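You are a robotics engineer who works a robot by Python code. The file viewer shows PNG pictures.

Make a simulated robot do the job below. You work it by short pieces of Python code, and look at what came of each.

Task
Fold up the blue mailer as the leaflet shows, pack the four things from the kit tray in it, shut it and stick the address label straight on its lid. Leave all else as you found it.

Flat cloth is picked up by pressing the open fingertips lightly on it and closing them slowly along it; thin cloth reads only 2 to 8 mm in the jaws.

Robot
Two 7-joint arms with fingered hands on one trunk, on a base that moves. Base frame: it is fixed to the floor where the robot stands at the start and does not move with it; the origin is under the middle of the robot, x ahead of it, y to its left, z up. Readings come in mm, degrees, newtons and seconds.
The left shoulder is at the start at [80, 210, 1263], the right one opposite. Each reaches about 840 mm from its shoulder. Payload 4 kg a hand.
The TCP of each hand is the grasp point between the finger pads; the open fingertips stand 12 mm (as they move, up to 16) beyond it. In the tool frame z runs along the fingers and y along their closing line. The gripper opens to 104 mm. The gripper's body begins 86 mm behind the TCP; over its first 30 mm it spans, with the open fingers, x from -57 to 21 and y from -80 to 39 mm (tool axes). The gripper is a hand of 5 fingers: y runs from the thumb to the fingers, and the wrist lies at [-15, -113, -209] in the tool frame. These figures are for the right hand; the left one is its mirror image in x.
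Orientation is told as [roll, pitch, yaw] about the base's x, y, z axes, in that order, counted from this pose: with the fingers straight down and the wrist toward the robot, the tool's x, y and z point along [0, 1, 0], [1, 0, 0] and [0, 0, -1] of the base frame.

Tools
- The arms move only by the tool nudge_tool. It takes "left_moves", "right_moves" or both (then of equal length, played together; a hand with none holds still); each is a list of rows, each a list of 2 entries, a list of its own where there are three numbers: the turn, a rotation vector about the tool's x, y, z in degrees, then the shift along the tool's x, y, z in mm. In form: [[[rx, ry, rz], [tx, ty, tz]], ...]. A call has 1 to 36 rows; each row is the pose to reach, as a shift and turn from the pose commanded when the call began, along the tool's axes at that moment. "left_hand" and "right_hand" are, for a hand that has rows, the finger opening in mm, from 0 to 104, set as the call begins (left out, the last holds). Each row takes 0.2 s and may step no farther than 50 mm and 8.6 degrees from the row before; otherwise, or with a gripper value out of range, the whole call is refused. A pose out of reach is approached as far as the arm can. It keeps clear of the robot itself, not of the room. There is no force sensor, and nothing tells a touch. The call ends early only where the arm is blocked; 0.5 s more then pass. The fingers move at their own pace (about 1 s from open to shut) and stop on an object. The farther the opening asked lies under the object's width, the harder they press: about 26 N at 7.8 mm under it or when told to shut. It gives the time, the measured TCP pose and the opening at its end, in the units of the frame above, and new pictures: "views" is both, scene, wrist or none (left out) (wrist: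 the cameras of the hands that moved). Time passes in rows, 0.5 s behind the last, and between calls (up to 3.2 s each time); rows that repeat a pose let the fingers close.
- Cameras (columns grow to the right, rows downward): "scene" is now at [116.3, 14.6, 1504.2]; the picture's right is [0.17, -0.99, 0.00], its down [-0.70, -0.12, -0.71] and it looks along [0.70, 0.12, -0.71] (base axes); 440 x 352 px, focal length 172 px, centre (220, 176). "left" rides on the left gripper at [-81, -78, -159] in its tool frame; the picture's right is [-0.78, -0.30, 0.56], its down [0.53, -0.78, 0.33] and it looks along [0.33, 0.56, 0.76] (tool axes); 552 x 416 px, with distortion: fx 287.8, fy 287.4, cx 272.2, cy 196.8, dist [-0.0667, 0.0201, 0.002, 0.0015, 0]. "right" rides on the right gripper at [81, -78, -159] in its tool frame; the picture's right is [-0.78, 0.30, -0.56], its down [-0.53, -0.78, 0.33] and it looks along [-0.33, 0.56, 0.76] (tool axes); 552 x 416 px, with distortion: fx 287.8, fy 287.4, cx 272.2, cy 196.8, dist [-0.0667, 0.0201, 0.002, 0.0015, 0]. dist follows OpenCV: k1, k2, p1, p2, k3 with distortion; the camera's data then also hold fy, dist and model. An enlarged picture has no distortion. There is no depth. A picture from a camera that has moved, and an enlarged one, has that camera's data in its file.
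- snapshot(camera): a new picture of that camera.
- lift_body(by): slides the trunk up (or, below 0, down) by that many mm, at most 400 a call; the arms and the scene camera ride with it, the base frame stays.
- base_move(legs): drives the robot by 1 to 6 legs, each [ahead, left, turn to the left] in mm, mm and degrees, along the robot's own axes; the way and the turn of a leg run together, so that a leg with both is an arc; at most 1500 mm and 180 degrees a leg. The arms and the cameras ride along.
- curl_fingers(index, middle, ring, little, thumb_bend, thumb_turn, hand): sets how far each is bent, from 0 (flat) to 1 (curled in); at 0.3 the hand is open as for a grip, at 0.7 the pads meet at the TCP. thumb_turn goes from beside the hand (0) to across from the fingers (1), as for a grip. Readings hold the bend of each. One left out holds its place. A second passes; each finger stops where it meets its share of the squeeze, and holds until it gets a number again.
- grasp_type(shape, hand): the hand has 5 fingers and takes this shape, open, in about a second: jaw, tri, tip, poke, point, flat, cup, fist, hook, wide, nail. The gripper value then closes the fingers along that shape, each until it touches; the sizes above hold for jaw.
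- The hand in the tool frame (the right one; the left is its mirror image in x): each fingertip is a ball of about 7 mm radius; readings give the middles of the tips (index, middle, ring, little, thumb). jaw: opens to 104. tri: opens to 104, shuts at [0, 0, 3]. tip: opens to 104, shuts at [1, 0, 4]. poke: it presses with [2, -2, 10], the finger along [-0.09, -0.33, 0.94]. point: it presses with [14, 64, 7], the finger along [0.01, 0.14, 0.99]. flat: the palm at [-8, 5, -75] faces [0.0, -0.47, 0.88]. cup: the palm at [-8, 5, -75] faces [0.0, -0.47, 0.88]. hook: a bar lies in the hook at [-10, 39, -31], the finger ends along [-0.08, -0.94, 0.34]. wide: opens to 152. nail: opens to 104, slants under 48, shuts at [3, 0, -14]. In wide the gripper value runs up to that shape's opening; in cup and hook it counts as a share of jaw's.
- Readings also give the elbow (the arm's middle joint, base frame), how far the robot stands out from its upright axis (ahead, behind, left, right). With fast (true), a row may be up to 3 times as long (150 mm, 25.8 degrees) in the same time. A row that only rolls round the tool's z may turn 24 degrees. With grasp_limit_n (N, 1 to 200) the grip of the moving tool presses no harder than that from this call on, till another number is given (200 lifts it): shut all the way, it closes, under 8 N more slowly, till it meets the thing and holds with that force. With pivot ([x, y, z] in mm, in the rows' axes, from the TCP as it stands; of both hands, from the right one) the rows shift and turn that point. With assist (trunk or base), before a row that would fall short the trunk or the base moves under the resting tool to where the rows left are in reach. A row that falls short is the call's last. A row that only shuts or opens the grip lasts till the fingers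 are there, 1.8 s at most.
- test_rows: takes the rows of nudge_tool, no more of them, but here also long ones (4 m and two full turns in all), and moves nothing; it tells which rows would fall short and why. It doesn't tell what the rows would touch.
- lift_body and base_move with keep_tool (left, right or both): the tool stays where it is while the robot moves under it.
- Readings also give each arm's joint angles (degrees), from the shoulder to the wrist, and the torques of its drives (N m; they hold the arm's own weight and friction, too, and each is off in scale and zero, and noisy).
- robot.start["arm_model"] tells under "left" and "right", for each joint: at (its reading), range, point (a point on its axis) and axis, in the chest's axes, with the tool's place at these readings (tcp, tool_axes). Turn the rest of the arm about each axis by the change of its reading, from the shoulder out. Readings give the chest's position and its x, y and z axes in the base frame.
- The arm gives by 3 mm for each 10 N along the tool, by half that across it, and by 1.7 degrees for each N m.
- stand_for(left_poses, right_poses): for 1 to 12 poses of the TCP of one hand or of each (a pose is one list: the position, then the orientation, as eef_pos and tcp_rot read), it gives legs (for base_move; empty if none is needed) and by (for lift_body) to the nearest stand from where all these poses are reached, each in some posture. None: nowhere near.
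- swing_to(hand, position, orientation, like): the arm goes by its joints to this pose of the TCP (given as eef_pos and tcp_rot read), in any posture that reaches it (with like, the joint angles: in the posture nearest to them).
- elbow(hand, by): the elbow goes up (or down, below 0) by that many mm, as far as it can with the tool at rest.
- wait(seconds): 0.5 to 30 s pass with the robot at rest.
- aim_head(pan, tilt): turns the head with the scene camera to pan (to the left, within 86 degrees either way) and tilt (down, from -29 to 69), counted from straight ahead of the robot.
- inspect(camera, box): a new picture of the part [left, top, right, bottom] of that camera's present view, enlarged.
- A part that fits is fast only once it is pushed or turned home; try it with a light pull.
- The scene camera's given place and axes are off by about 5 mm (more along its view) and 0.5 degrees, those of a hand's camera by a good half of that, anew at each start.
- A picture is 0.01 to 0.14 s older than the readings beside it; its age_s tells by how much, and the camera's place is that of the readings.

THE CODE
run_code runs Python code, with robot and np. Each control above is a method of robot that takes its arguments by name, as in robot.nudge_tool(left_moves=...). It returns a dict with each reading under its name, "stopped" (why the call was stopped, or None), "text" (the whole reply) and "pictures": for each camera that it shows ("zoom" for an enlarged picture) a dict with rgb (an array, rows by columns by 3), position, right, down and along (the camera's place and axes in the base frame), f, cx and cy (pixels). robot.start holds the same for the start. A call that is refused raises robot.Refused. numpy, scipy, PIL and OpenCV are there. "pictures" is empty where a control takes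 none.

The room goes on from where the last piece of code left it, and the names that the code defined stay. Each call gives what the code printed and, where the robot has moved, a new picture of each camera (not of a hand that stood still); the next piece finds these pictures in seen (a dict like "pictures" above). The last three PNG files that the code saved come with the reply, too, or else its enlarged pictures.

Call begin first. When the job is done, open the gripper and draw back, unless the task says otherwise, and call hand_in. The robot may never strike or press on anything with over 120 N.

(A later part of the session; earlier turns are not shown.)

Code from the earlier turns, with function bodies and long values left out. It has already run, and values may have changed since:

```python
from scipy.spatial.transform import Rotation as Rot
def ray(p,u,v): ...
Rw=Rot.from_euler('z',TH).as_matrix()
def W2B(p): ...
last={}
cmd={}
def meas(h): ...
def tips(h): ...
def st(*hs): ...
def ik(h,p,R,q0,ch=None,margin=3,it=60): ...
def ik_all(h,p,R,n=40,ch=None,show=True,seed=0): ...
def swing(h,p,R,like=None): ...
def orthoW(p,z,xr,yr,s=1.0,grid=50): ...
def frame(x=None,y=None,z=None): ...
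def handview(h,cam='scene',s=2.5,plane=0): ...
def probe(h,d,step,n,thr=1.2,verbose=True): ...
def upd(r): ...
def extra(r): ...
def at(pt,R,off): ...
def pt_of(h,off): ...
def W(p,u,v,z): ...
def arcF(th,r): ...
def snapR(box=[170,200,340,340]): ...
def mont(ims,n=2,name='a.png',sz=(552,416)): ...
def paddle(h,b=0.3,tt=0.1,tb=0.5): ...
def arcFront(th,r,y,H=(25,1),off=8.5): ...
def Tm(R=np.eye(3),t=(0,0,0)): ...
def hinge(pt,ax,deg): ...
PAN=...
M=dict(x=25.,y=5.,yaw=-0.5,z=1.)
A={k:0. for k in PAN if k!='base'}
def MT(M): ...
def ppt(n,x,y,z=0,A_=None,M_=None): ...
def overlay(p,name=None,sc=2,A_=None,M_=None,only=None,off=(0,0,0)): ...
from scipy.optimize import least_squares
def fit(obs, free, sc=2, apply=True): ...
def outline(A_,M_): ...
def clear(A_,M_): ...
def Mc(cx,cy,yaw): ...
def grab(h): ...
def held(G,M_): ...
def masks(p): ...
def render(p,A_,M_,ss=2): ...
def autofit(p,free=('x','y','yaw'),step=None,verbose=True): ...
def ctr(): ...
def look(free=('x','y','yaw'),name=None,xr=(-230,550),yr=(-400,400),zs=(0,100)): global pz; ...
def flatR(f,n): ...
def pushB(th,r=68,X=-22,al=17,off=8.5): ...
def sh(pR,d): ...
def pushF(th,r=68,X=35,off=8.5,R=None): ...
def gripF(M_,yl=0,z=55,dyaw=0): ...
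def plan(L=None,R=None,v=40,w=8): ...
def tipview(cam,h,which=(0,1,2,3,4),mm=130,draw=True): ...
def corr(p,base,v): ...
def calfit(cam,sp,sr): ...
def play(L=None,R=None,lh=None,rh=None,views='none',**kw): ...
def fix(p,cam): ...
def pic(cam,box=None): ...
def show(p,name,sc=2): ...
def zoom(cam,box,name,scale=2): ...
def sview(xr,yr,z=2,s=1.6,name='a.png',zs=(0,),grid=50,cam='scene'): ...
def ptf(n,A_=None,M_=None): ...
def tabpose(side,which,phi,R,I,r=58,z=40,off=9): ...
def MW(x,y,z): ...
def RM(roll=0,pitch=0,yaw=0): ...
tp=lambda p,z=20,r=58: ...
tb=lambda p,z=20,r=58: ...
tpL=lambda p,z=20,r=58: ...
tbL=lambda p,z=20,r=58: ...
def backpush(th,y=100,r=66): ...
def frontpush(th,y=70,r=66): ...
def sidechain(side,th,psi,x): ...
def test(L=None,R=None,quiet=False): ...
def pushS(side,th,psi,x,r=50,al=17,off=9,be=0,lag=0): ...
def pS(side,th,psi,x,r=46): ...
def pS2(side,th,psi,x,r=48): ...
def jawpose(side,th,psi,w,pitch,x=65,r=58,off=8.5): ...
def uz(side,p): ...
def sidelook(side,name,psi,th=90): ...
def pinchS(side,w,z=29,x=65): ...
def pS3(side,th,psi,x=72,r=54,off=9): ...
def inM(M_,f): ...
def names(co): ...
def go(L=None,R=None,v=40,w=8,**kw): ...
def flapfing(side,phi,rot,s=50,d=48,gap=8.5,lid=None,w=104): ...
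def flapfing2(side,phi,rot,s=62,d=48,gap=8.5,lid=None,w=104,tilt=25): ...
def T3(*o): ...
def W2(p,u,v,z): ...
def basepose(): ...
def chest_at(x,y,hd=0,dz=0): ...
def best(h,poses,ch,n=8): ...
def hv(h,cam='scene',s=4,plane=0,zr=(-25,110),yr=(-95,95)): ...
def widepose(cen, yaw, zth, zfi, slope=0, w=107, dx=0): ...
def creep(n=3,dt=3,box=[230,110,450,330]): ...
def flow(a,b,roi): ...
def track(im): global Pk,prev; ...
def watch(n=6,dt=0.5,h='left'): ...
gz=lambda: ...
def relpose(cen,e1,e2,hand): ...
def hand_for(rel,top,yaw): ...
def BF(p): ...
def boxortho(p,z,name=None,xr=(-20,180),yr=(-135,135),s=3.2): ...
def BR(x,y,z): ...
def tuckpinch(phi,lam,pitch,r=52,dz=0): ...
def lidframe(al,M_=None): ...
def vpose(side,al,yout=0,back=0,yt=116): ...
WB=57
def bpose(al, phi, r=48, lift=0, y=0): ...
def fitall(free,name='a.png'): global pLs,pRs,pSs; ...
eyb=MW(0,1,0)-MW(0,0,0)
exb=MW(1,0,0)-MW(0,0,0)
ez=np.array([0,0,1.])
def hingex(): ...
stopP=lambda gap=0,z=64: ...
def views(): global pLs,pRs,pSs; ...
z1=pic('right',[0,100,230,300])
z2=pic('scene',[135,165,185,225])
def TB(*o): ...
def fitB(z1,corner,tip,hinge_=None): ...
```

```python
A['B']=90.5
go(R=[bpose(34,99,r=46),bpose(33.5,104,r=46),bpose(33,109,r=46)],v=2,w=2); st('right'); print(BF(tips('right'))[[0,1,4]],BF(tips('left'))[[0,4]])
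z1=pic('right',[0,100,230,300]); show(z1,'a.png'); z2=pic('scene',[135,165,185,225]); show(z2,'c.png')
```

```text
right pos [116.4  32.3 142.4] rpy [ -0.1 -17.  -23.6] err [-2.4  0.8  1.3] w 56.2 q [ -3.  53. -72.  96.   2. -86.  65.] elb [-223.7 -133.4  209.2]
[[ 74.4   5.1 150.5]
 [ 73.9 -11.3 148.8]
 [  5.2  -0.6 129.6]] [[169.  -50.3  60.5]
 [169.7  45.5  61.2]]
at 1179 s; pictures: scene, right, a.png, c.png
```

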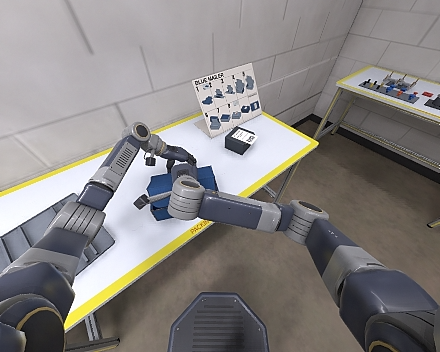

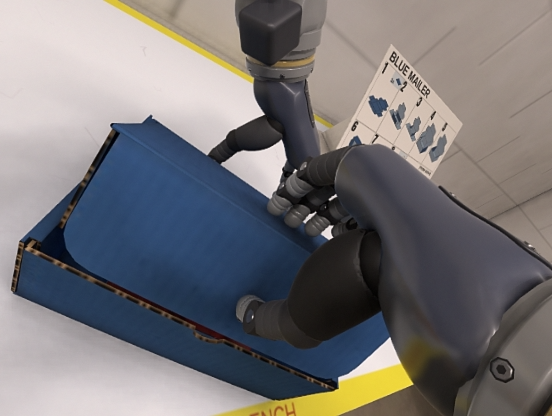

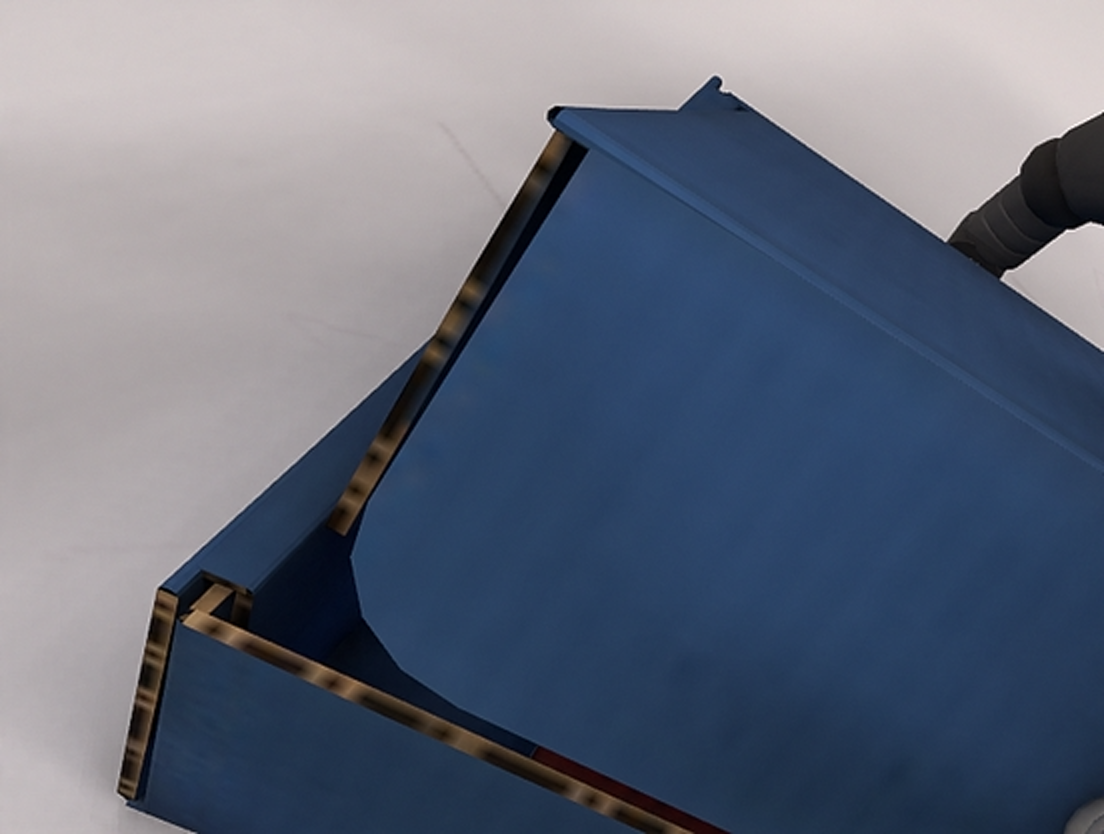

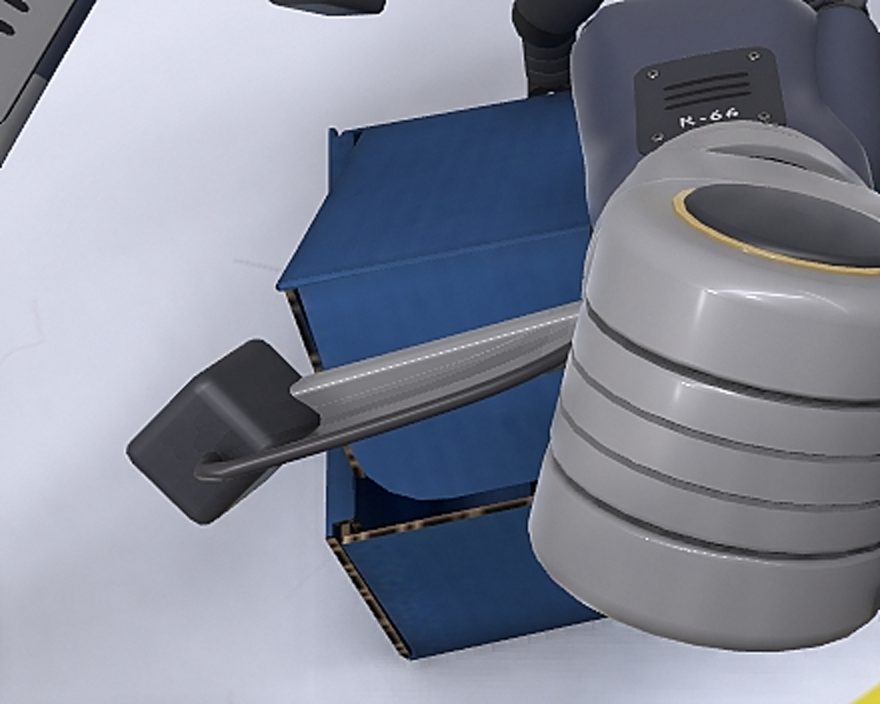

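```python
fitB(z1,(562,119),(458,707))
def rot_about_hinge(pose,deg):
    o=lidframe(30)[0]; Rr=Rot.from_rotvec(-np.radians(deg)*eyb).as_matrix(); return (o+Rr@(pose[0]-o),Rr@pose[1])
c0_=cmd['right']; print(BF(rot_about_hinge(c0_,3)[0]),BF(c0_[0]))
go(R=[rot_about_hinge(c0_,3.0)],v=2,w=1); print(BF(tips('right'))[[0,1,4]])
z1=pic('right',[0,100,230,330]); show(z1,'a.png'); z2=pic('scene',[135,165,185,225]); show(z2,'c.png')
```

```text
alpha 32.0 tuck 98.2 res [-0.  0. -0.  0.] crease [ 27.3  -0.  167.8] tip [-3.8 -0.  97.3] wall [-4.4  0.  85.4]
[ 38.9  -0.  134.9] [ 41.7   0.  141.1]
[[ 71.3   5.  145. ]
 [ 71.8 -11.5 143.8]
 [  3.8  -1.  119.4]]
at 1180 s; pictures: scene, right, a.png, c.png
```

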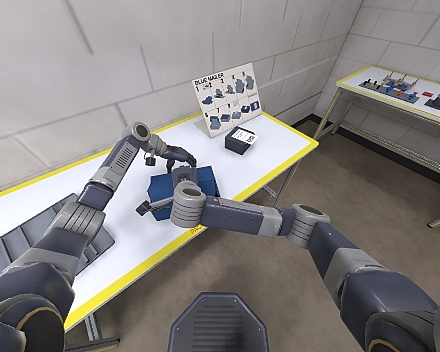

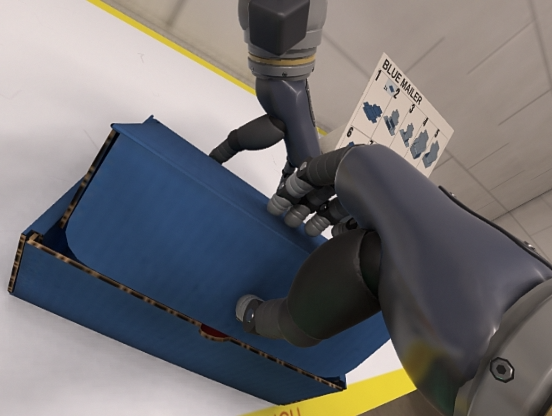

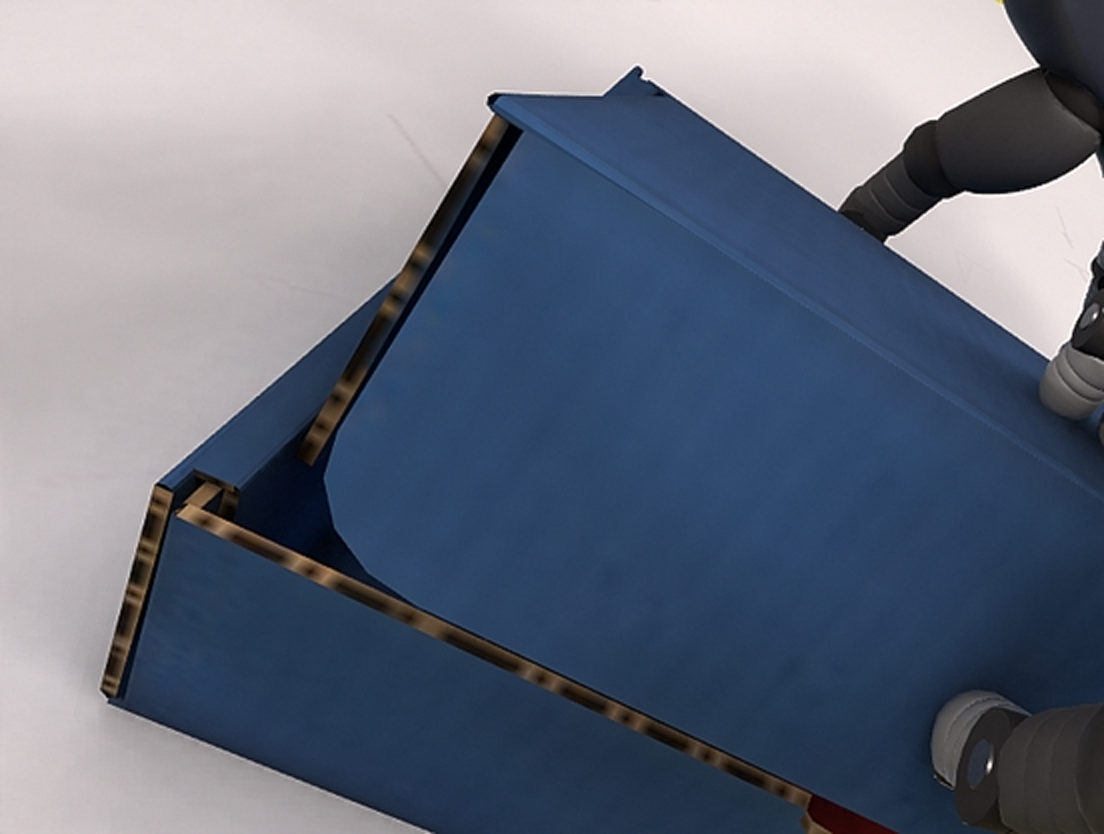

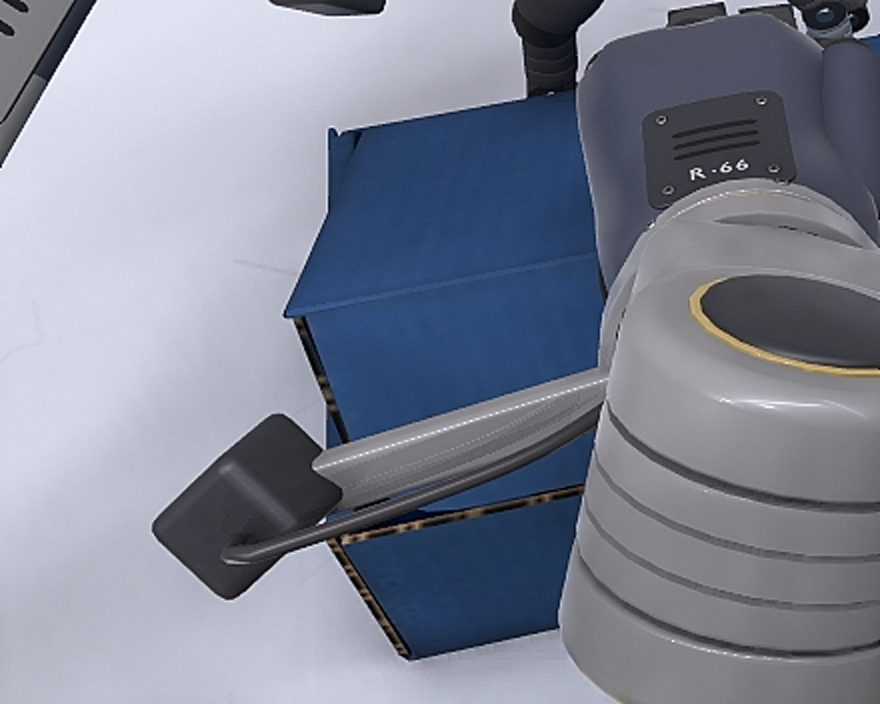

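```python
c1_=sh(cmd['right'],exb*2.0)
go(R=[c1_,rot_about_hinge(c1_,3.0)],v=2,w=1); print(BF(tips('right'))[[0,1,4]]); st('right')
z1=pic('right',[0,100,360,400]); show(z1,'a.png'); z2=pic('scene',[135,165,185,225]); show(z2,'c.png')
```

```text
[[ 70.2   6.2 142.1]
 [ 70.9 -10.8 141.2]
 [  4.3  -0.6 113.1]]
right pos [113.6  33.8 130.7] rpy [ -0.1 -23.  -23.1] err [-2.3  1.   2.1] w 58.4 q [ -1.  50. -78.  97.  -6. -83.  69.] elb [-240.7 -135.2  195.8]
at 1181 s; pictures: scene, right, left, a.png, c.png
```

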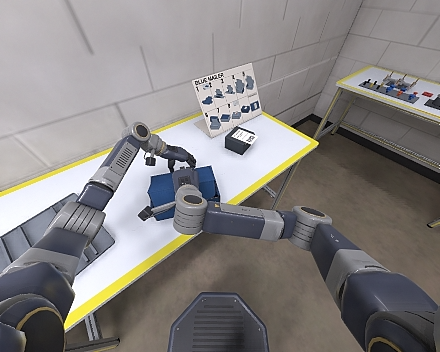

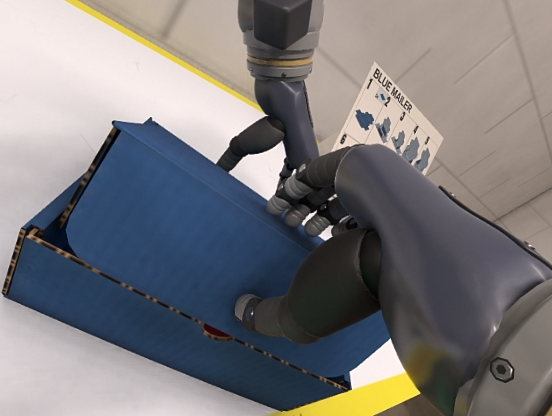

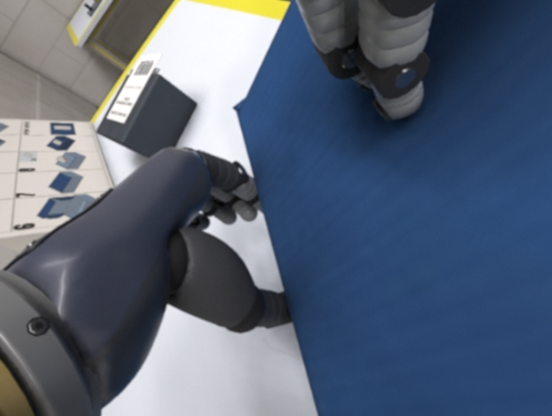

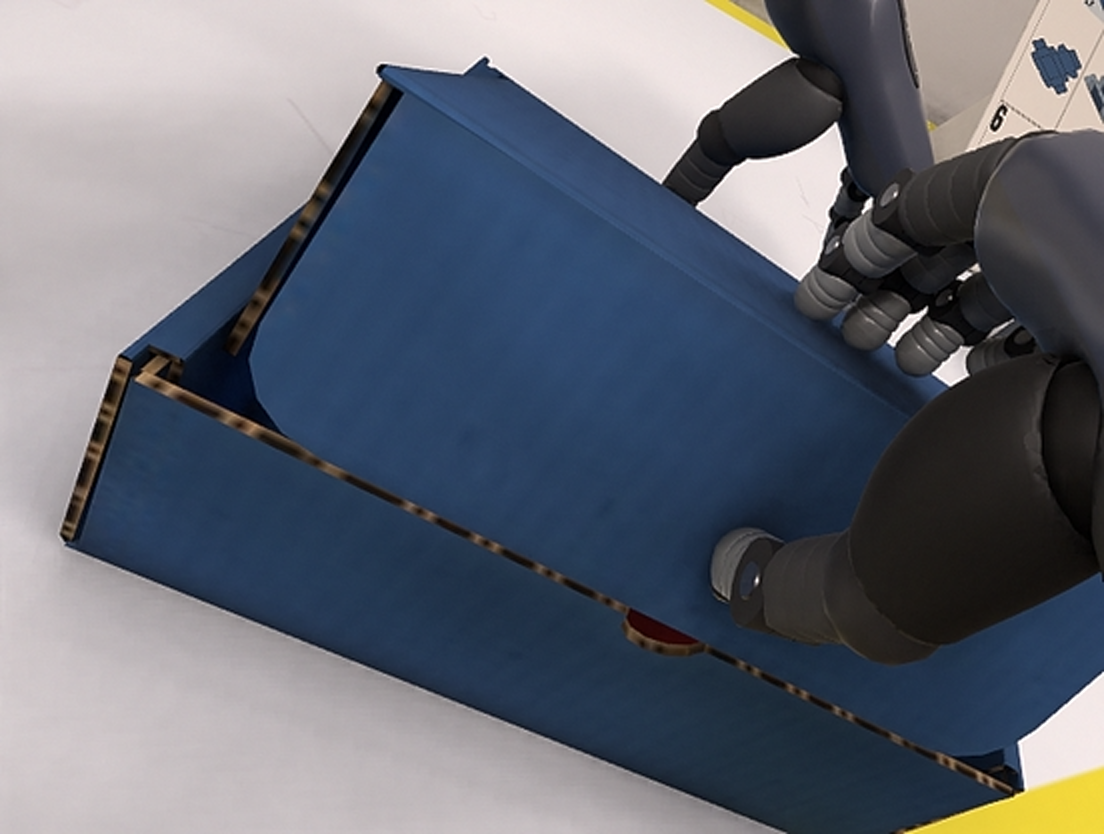

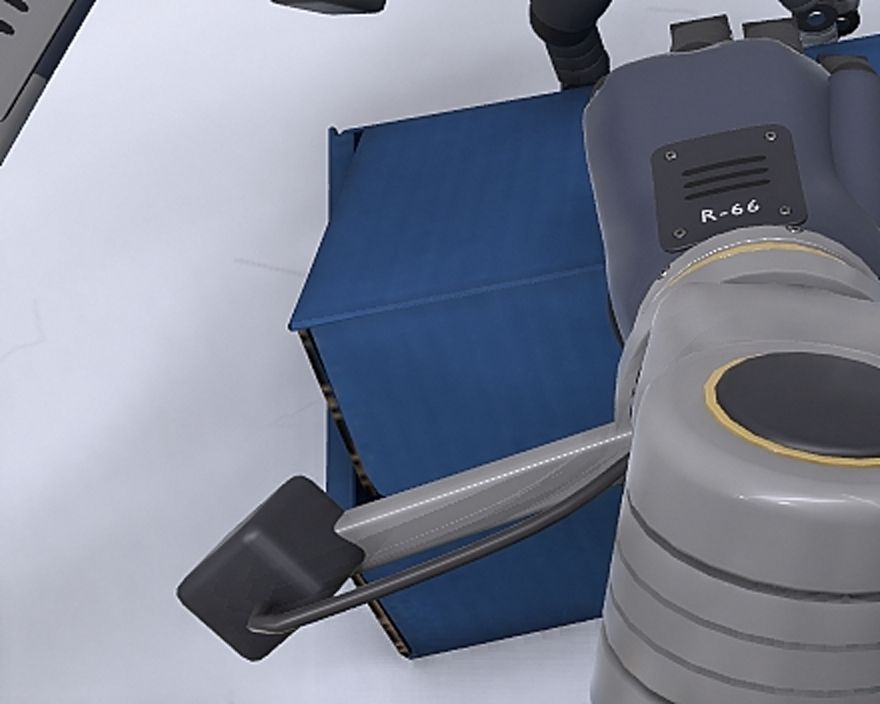

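```python
st('left'); print(BF(tips('left')),last['left_bend'])
c2_=rot_about_hinge(cmd['right'],-2.5)
c3_=sh(c2_,exb*4.5)
go(R=[c2_,c3_,None],v=2,w=1); print(BF(tips('right'))[[0,1,4]],BF(tips('left'))[[0,4]])
z0=pic('right',[0,100,360,400]); show(z0,'b.png')
go(R=[rot_about_hinge(c3_,3.5)],v=2,w=1); print(BF(tips('right'))[[0,1,4]],BF(tips('left'))[[0,4]]); st()
z1=pic('right',[0,100,360,400]); show(z1,'a.png')
```

```text
left pos [237.8 -23.   63.9] rpy [   0.1   -0.1 -110.2] err [-0.9 -2.2 -1.1] w 68.3 q [ 27.  59. -50.  52.  74. -78. -63.] elb [106.2 311.2 226.7]
[[168.4 -40.2  59.2]
 [186.4 -43.4  60.4]
 [203.1 -48.   63.9]
 [218.4 -46.8  77.3]
 [171.   29.6  59.3]] [0.45, 0.43, 0.39, 0.41, 0.43, 1.0]
[[ 75.5   6.3 143.1]
 [ 77.7 -10.7 143.5]
 [  9.3   0.4 118.8]] [[169.6 -48.7  59.9]
 [171.3  43.5  60.9]]
[[ 75.1   6.4 139.5]
 [ 75.4 -11.  140. ]
 [ 10.2   0.1 112. ]] [[169.9 -49.6  59.4]
 [171.3  43.5  60.8]]
left pos [237.9 -23.2  63.5] rpy [   0.1   -0.1 -110.2] err [-0.8 -2.3 -1.5] w 79.3 q [ 27.  59. -50.  52.  74. -78. -63.] elb [105.7 313.4 223.9]
right pos [117.9  31.8 128.9] rpy [ -0.3 -23.9 -23.2] err [-1.4  0.5  2.1] w 55.9 q [ -0.  49. -78.  97.  -8. -82.  70.] elb [-242.3 -134.1  193.2]
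at 1184 s; pictures: scene, right, left, b.png, a.png
```

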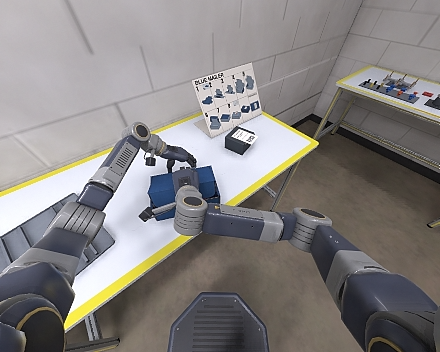

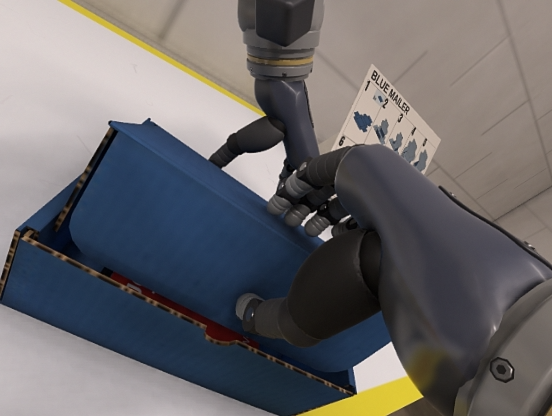

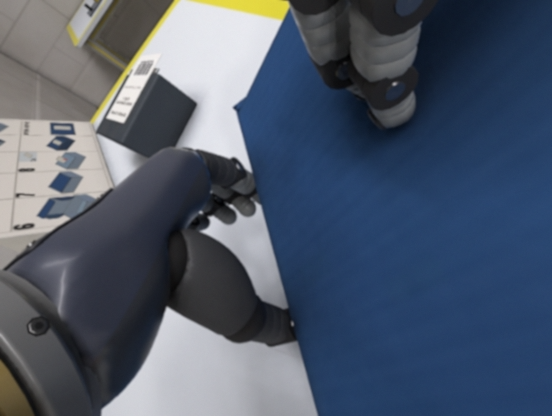

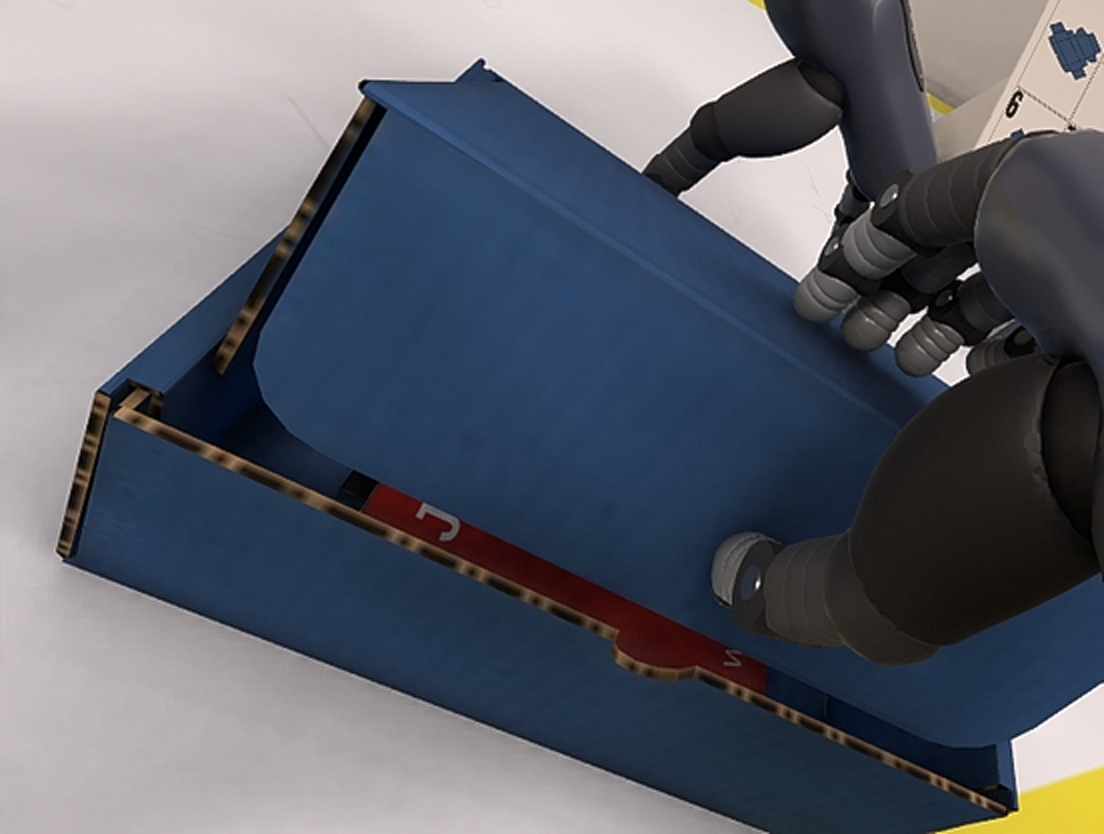

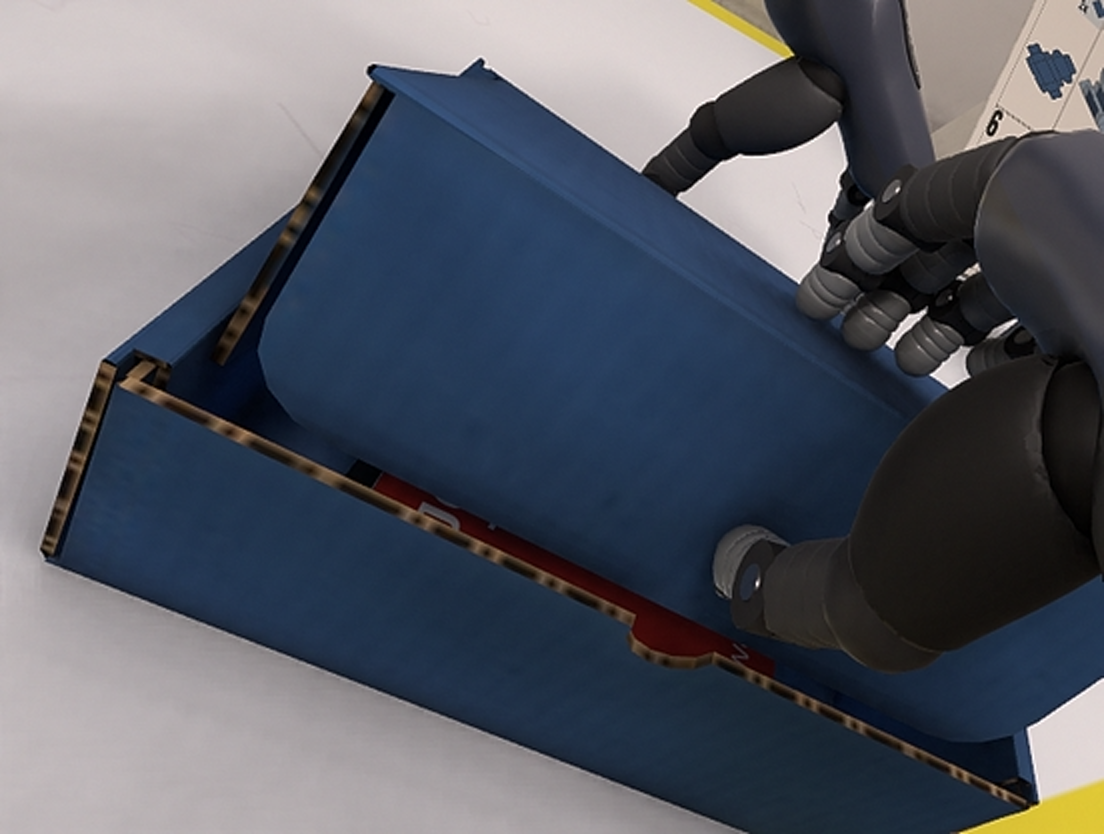

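```python
c4_=rot_about_hinge(sh(cmd['right'],-exb*2.0),6)
go(R=[c4_],v=2,w=1); print(BF(tips('right'))[[0,1,4]],BF(tips('left'))[[0,4]]); st('right')
z1=pic('right',[0,100,380,416]); show(z1,'a.png'); z2=pic('scene',[135,165,185,225]); show(z2,'c.png')
```

```text
[[ 68.1   5.8 129.9]
 [ 68.7 -11.3 130.2]
 [  4.8  -1.1  95.3]] [[169.9 -49.6  59.5]
 [171.3  43.5  60.9]]
right pos [112.9  33.6 115.6] rpy [  0.2 -29.9 -23.3] err [-1.2  0.1  1.4] w 57.1 q [  2.  46. -84.  97. -18. -79.  75.] elb [-257.5 -137.2  179.5]
at 1186 s; pictures: scene, right, a.png, c.png
```

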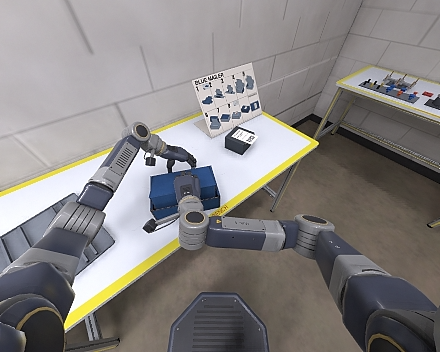

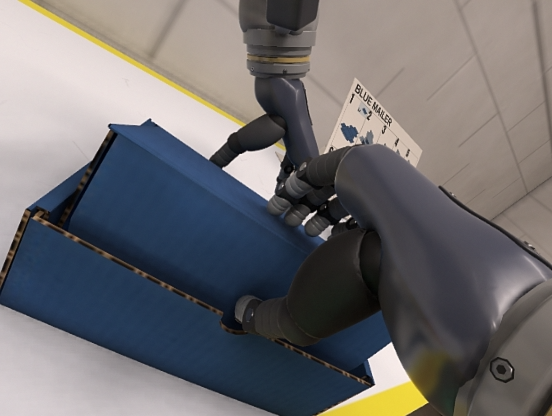

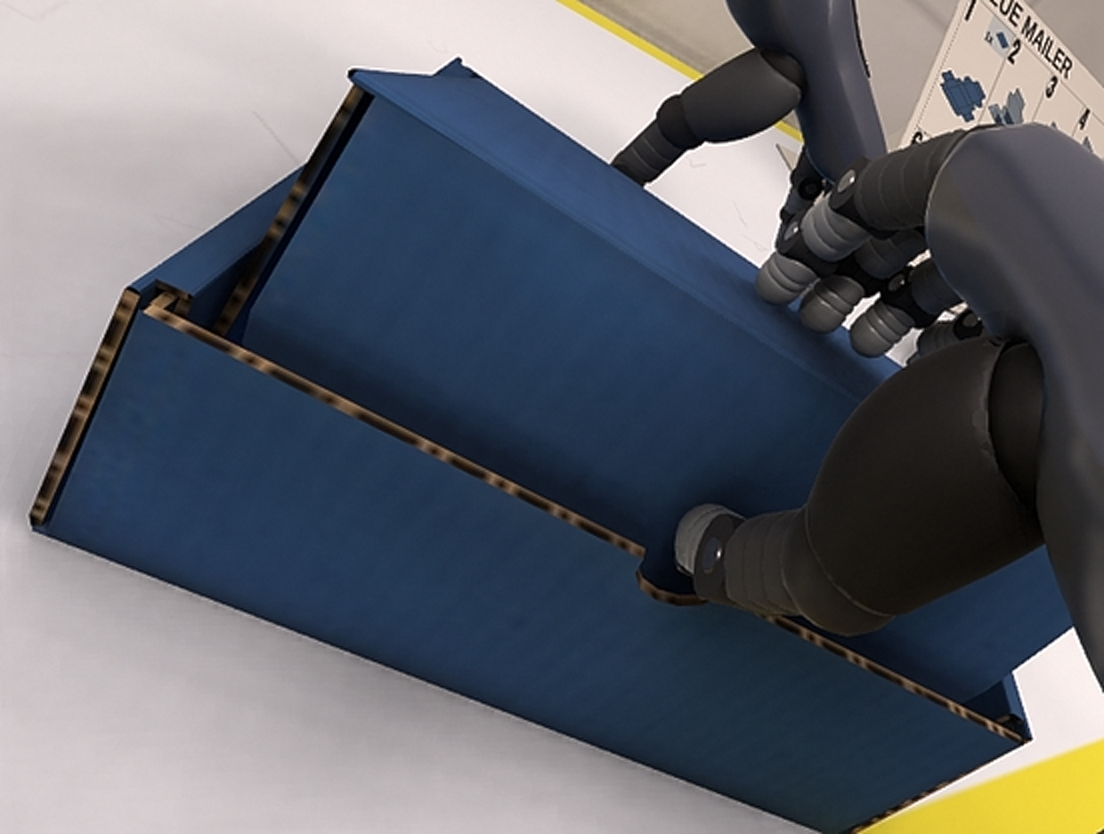

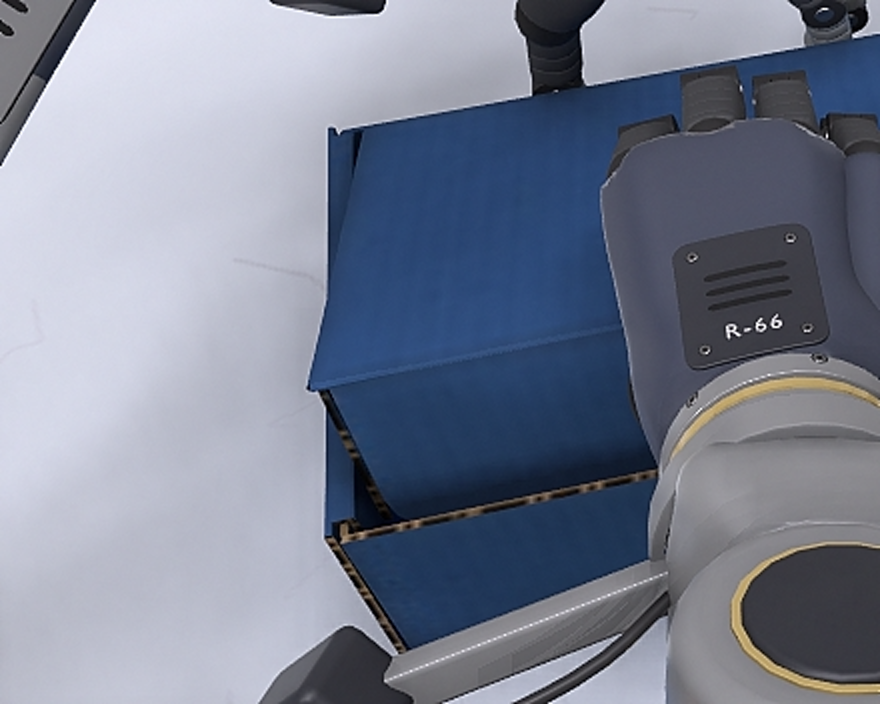

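```python
FT=[-3,WB/2+7,4]
f0=pt_of('right',FT) if False else cmd['right'][0]+cmd['right'][1]@np.array(FT); print(BF(f0))
def lidpt(al,s,y=0,off=8.3):
    o,es,en,ey=lidframe(al); return o+s*es-off*en+y*ey
o_,es_,en_,_=lidframe(20); a_=BF(f0)-BF(o_); alc=np.degrees(np.arctan2(a_[2],-a_[0])-np.arcsin(8.3/np.hypot(a_[0],a_[2]))); print(alc,np.hypot(a_[0],a_[2]))
fy=BF(f0)[1]
go(R=[at(f0,RM(0,p_,0),FT) for p_ in (-25,-20,-15,-10)],v=3,w=2)
go(R=[at(lidpt(alc-1,128,fy),RM(0,-10,0),FT)],v=4)
z0=pic('right',[0,100,380,416]); show(z0,'b.png')
go(R=[at(lidpt(a_,130,fy),RM(0,-10,0),FT) for a_ in (15,10,5)],v=3); st('right'); print(BF(tips('right'))[[0,1,4]],BF(tips('left'))[[0,4]])
z1=pic('right',[0,60,420,416]); show(z1,'a.png'); z2=pic('scene',[135,165,230,230]); show(z2,'c.png')
```

```text
[ 69.3  -3.  128.5]
20.866844690942557 99.2937560977527
right pos [ 74.1  50.6 104.2] rpy [  0.1 -10.2 -23.5] err [-1.3  0.2  1.3] w 56.4 q [ -2.  48. -75.  99.   4. -90.  66.] elb [-240.9 -129.7  190.6]
[[ 29.5   4.9 106.4]
 [ 28.7 -11.4 106.1]
 [-41.3  -0.8  95.1]] [[169.9 -49.4  59.4]
 [171.3  43.7  60.8]]
at 1194 s; pictures: scene, right, b.png, a.png, c.png
```

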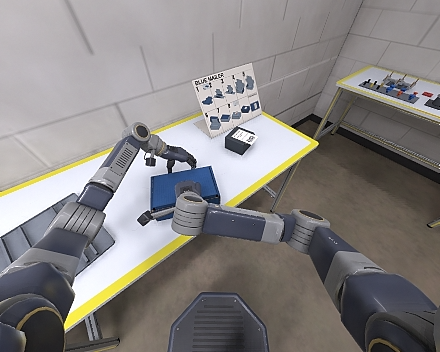

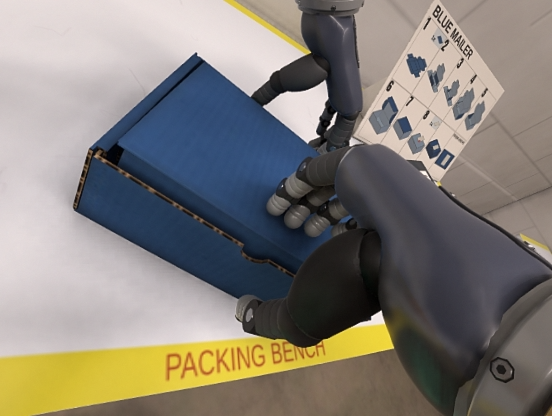

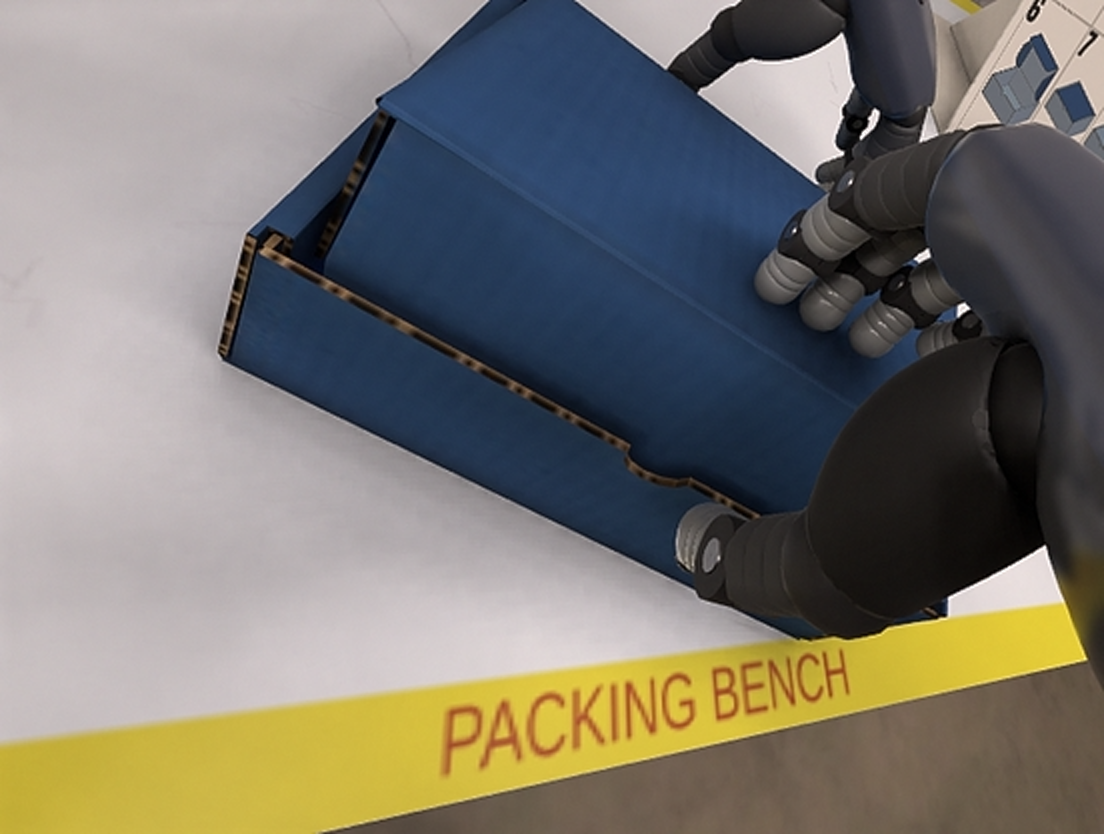

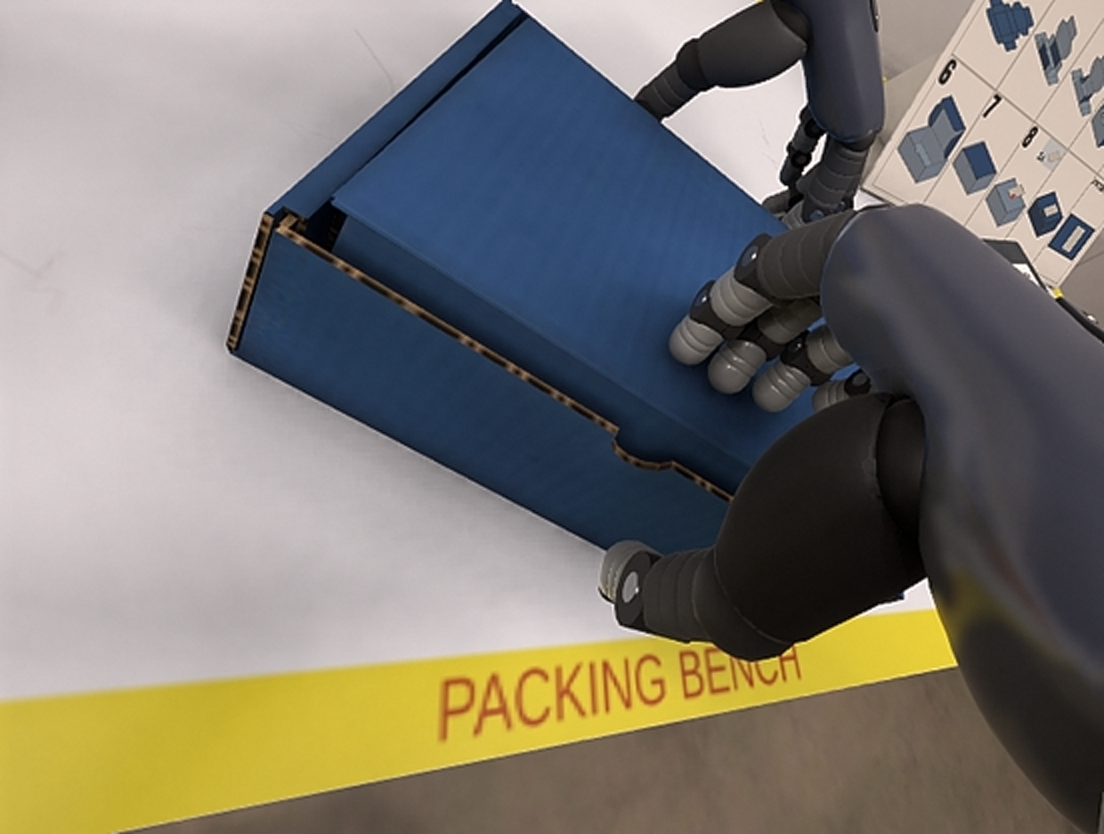

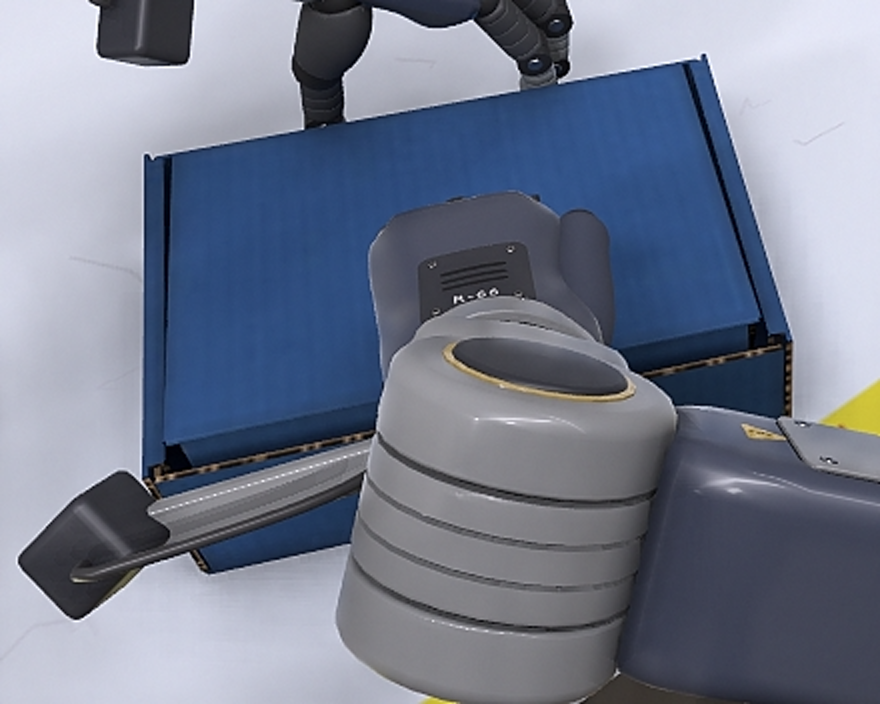

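```python
for i_ in range(11):
    go(R=[sh(cmd['right'],-ez*2)],v=2)
    e_=meas('right')[0]-cmd['right'][0]; print(BF(tips('right'))[0],np.round(e_,1),np.round(last['right_joint torques'],1).tolist())
    if e_[2]>3.2: break
z1=pic('right',[0,60,420,416]); show(z1,'a.png'); z2=pic('scene',[135,165,230,230]); show(z2,'c.png')
```

```text
[ 29.7   5.4 103.2] [-1.   0.6  0.1] [1.1, 9.9, 2.5, 5.1, -0.8, 0.3, 0.1]
[ 29.8   3.2 102.2] [-1.6 -1.4  1.1] [1.2, 9.7, 2.3, 5.6, -0.7, 0.5, 0.0]
[29.1  5.6 99.7] [-1.4  0.9  0.6] [1.0, 9.7, 2.5, 5.2, -0.7, 0.3, 0.1]
[29.3  5.1 97.3] [-1.5  0.4  0.2] [0.8, 9.5, 2.7, 5.4, -0.7, 0.2, 0.1]
[28.9  4.6 96.7] [-2.   0.1  1.6] [1.0, 9.4, 2.4, 5.1, -0.7, 0.2, 0.1]
[28.8  4.5 94. ] [-2.1  0.2  0.9] [0.0, 9.3, 2.5, 5.5, -0.6, 0.4, 0.2]
[29.5  4.7 92.4] [-1.4  0.1  1.3] [0.7, 9.7, 2.7, 5.6, -0.8, 0.5, 0.1]
[29.5  4.4 90. ] [-1.5 -0.3  0.9] [1.1, 9.6, 2.6, 5.2, -0.8, 0.3, 0.1]
[30.   4.6 89.9] [-1.  -0.3  2.6] [0.9, 8.3, 1.8, 4.4, -0.3, -0.2, 0.1]
[30.6  3.9 89.6] [-0.7 -1.2  4.1] [1.2, 7.1, 1.2, 3.1, 0.1, -0.2, 0.1]
at 1199 s; pictures: scene, right, a.png, c.png
```

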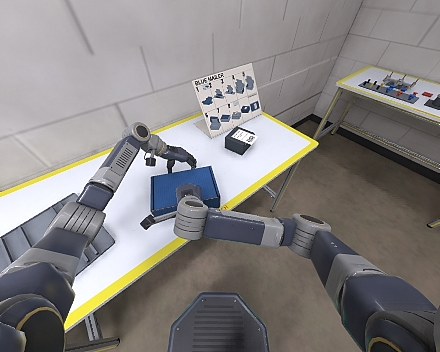

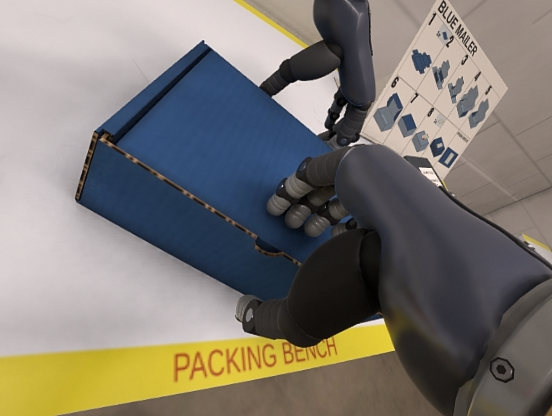

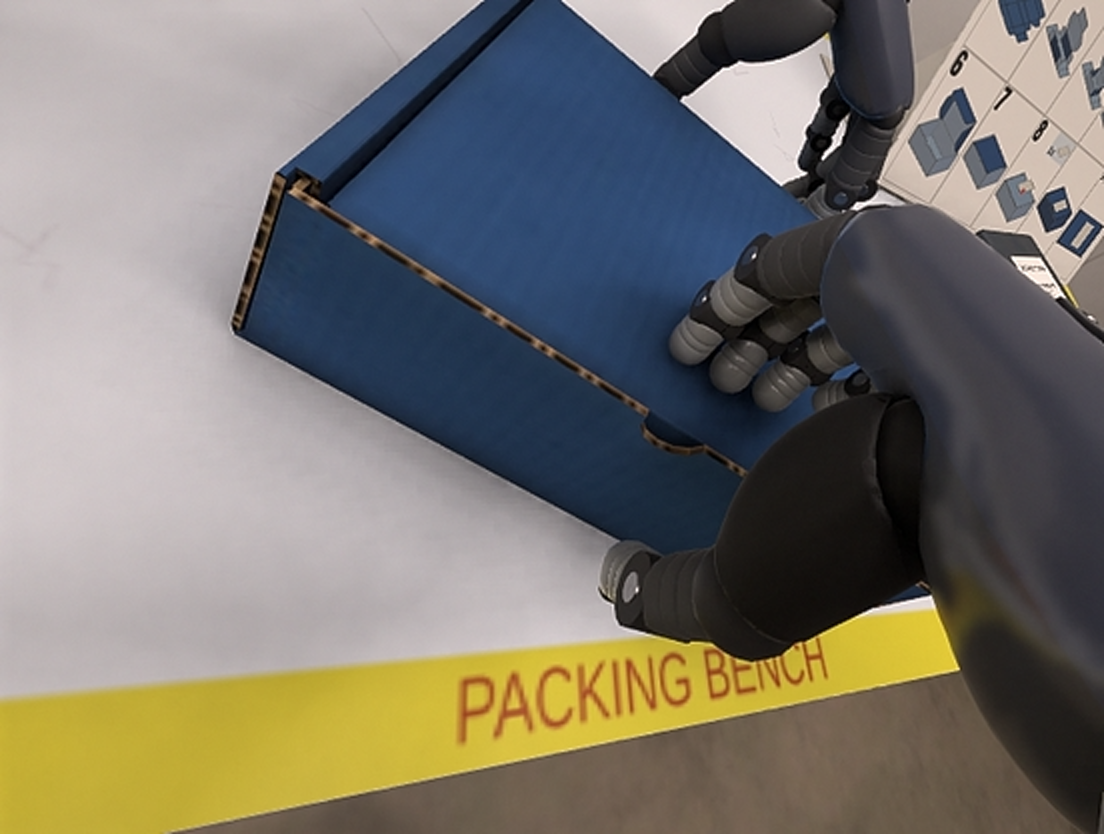

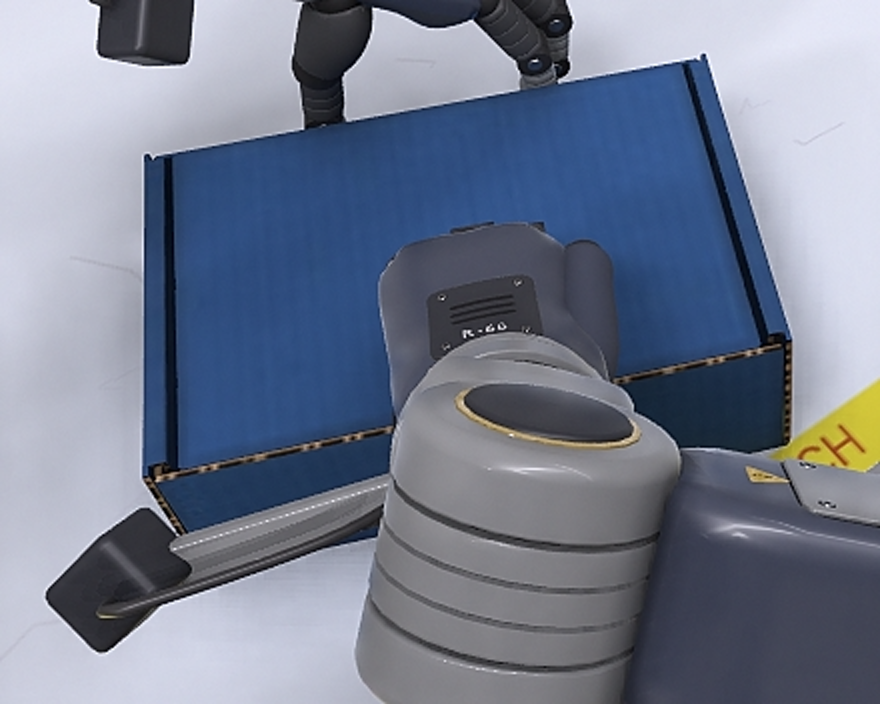

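```python
st()
print(cmd['right'][0], cmd['left'][0])
p,R=cmd['right']
go(R=[sh(cmd['right'],np.array([0,0,15.])), sh(cmd['right'],np.array([0,0,50.]))],v=6)
st()
import inspect as _i
```

```text
left pos [237.7 -22.9  63.7] rpy [   0.1   -0.1 -110.2] err [-1.  -2.  -1.3] w 80.0 q [ 27.  59. -50.  51.  74. -78. -63.] elb [105.4 311.3 227.6]
right pos [74.8 49.3 87. ] rpy [ -0.1 -10.8 -23.5] err [-0.7 -1.2  4.1] w 56.3 q [ -1.  46. -77.  98.   1. -87.  67.] elb [-251.6 -124.7  182.9]
[75.5 50.4 82.9] [238.7 -20.9  65. ]
left pos [238.3 -22.8  63.6] rpy [   0.1   -0.1 -110.2] err [-0.4 -2.  -1.4] w 82.0 q [ 27.  59. -50.  52.  74. -78. -63.] elb [103.5 312.5 226. ]
right pos [ 74.4  50.7 132.6] rpy [ -0.  -10.3 -23.6] err [-1.1  0.3 -0.3] w 56.3 q [ -3.  51. -72. 101.   7. -94.  65.] elb [-229.3 -128.6  202.2]
at 1202 s; pictures: scene, right
```

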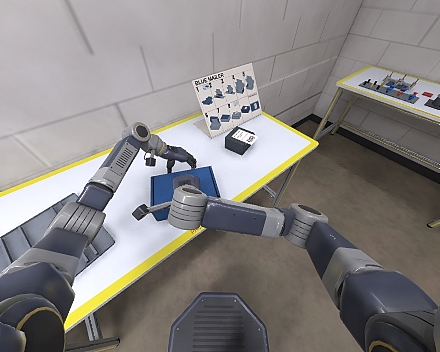

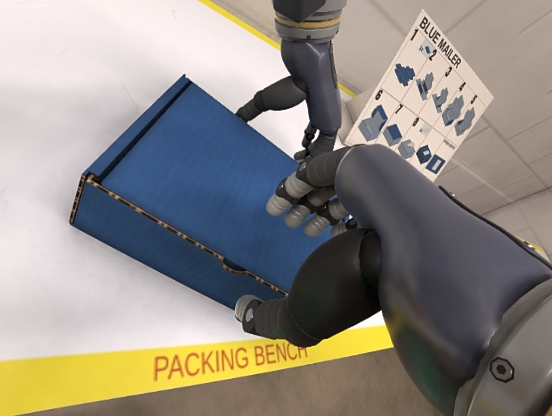

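```python
print(exb,eyb,M)
L1=sh(cmd['left'],exb*15); L2=sh(L1,np.array([0,0,110.]))
R1=sh(cmd['right'],np.array([0,0,20.])); R2=sh(R1,np.array([0,0,50.]))
print(test(L=[L1,L2],R=[R1,R2]))
go(L=[L1,L2],R=[R1,R2],v=15)
st()
pr=zoom('right',[20,40,380,330],'r.png')
pl=pic('left'); show(pl,'l.png')
ps=sview((-60,350),(-200,200),z=None,zs=(0,100),name='s.png')
```

```text
[ 0.9 -0.4  0. ] [0.4 0.9 0. ] {'x': 80.6, 'y': 48.2, 'yaw': -23.6, 'z': 2}
every row is in reach
True
left pos [252.4 -27.8 172.9] rpy [   0.2   -0.2 -110.2] err [ 0.  -0.9 -2.1] w 81.6 q [ 26.  71. -47.  52.  78. -87. -56.] elb [128.3 295.8 281.5]
right pos [ 75.1  50.2 201.7] rpy [ -0.  -10.1 -23.4] err [-0.3 -0.2 -1.2] w 56.3 q [  -7.   60.  -64.  103.   15. -103.   63.] elb [-195.7 -126.6  237.7]
at 1204 s; pictures: scene, right, left, r.png, l.png, s.png
```

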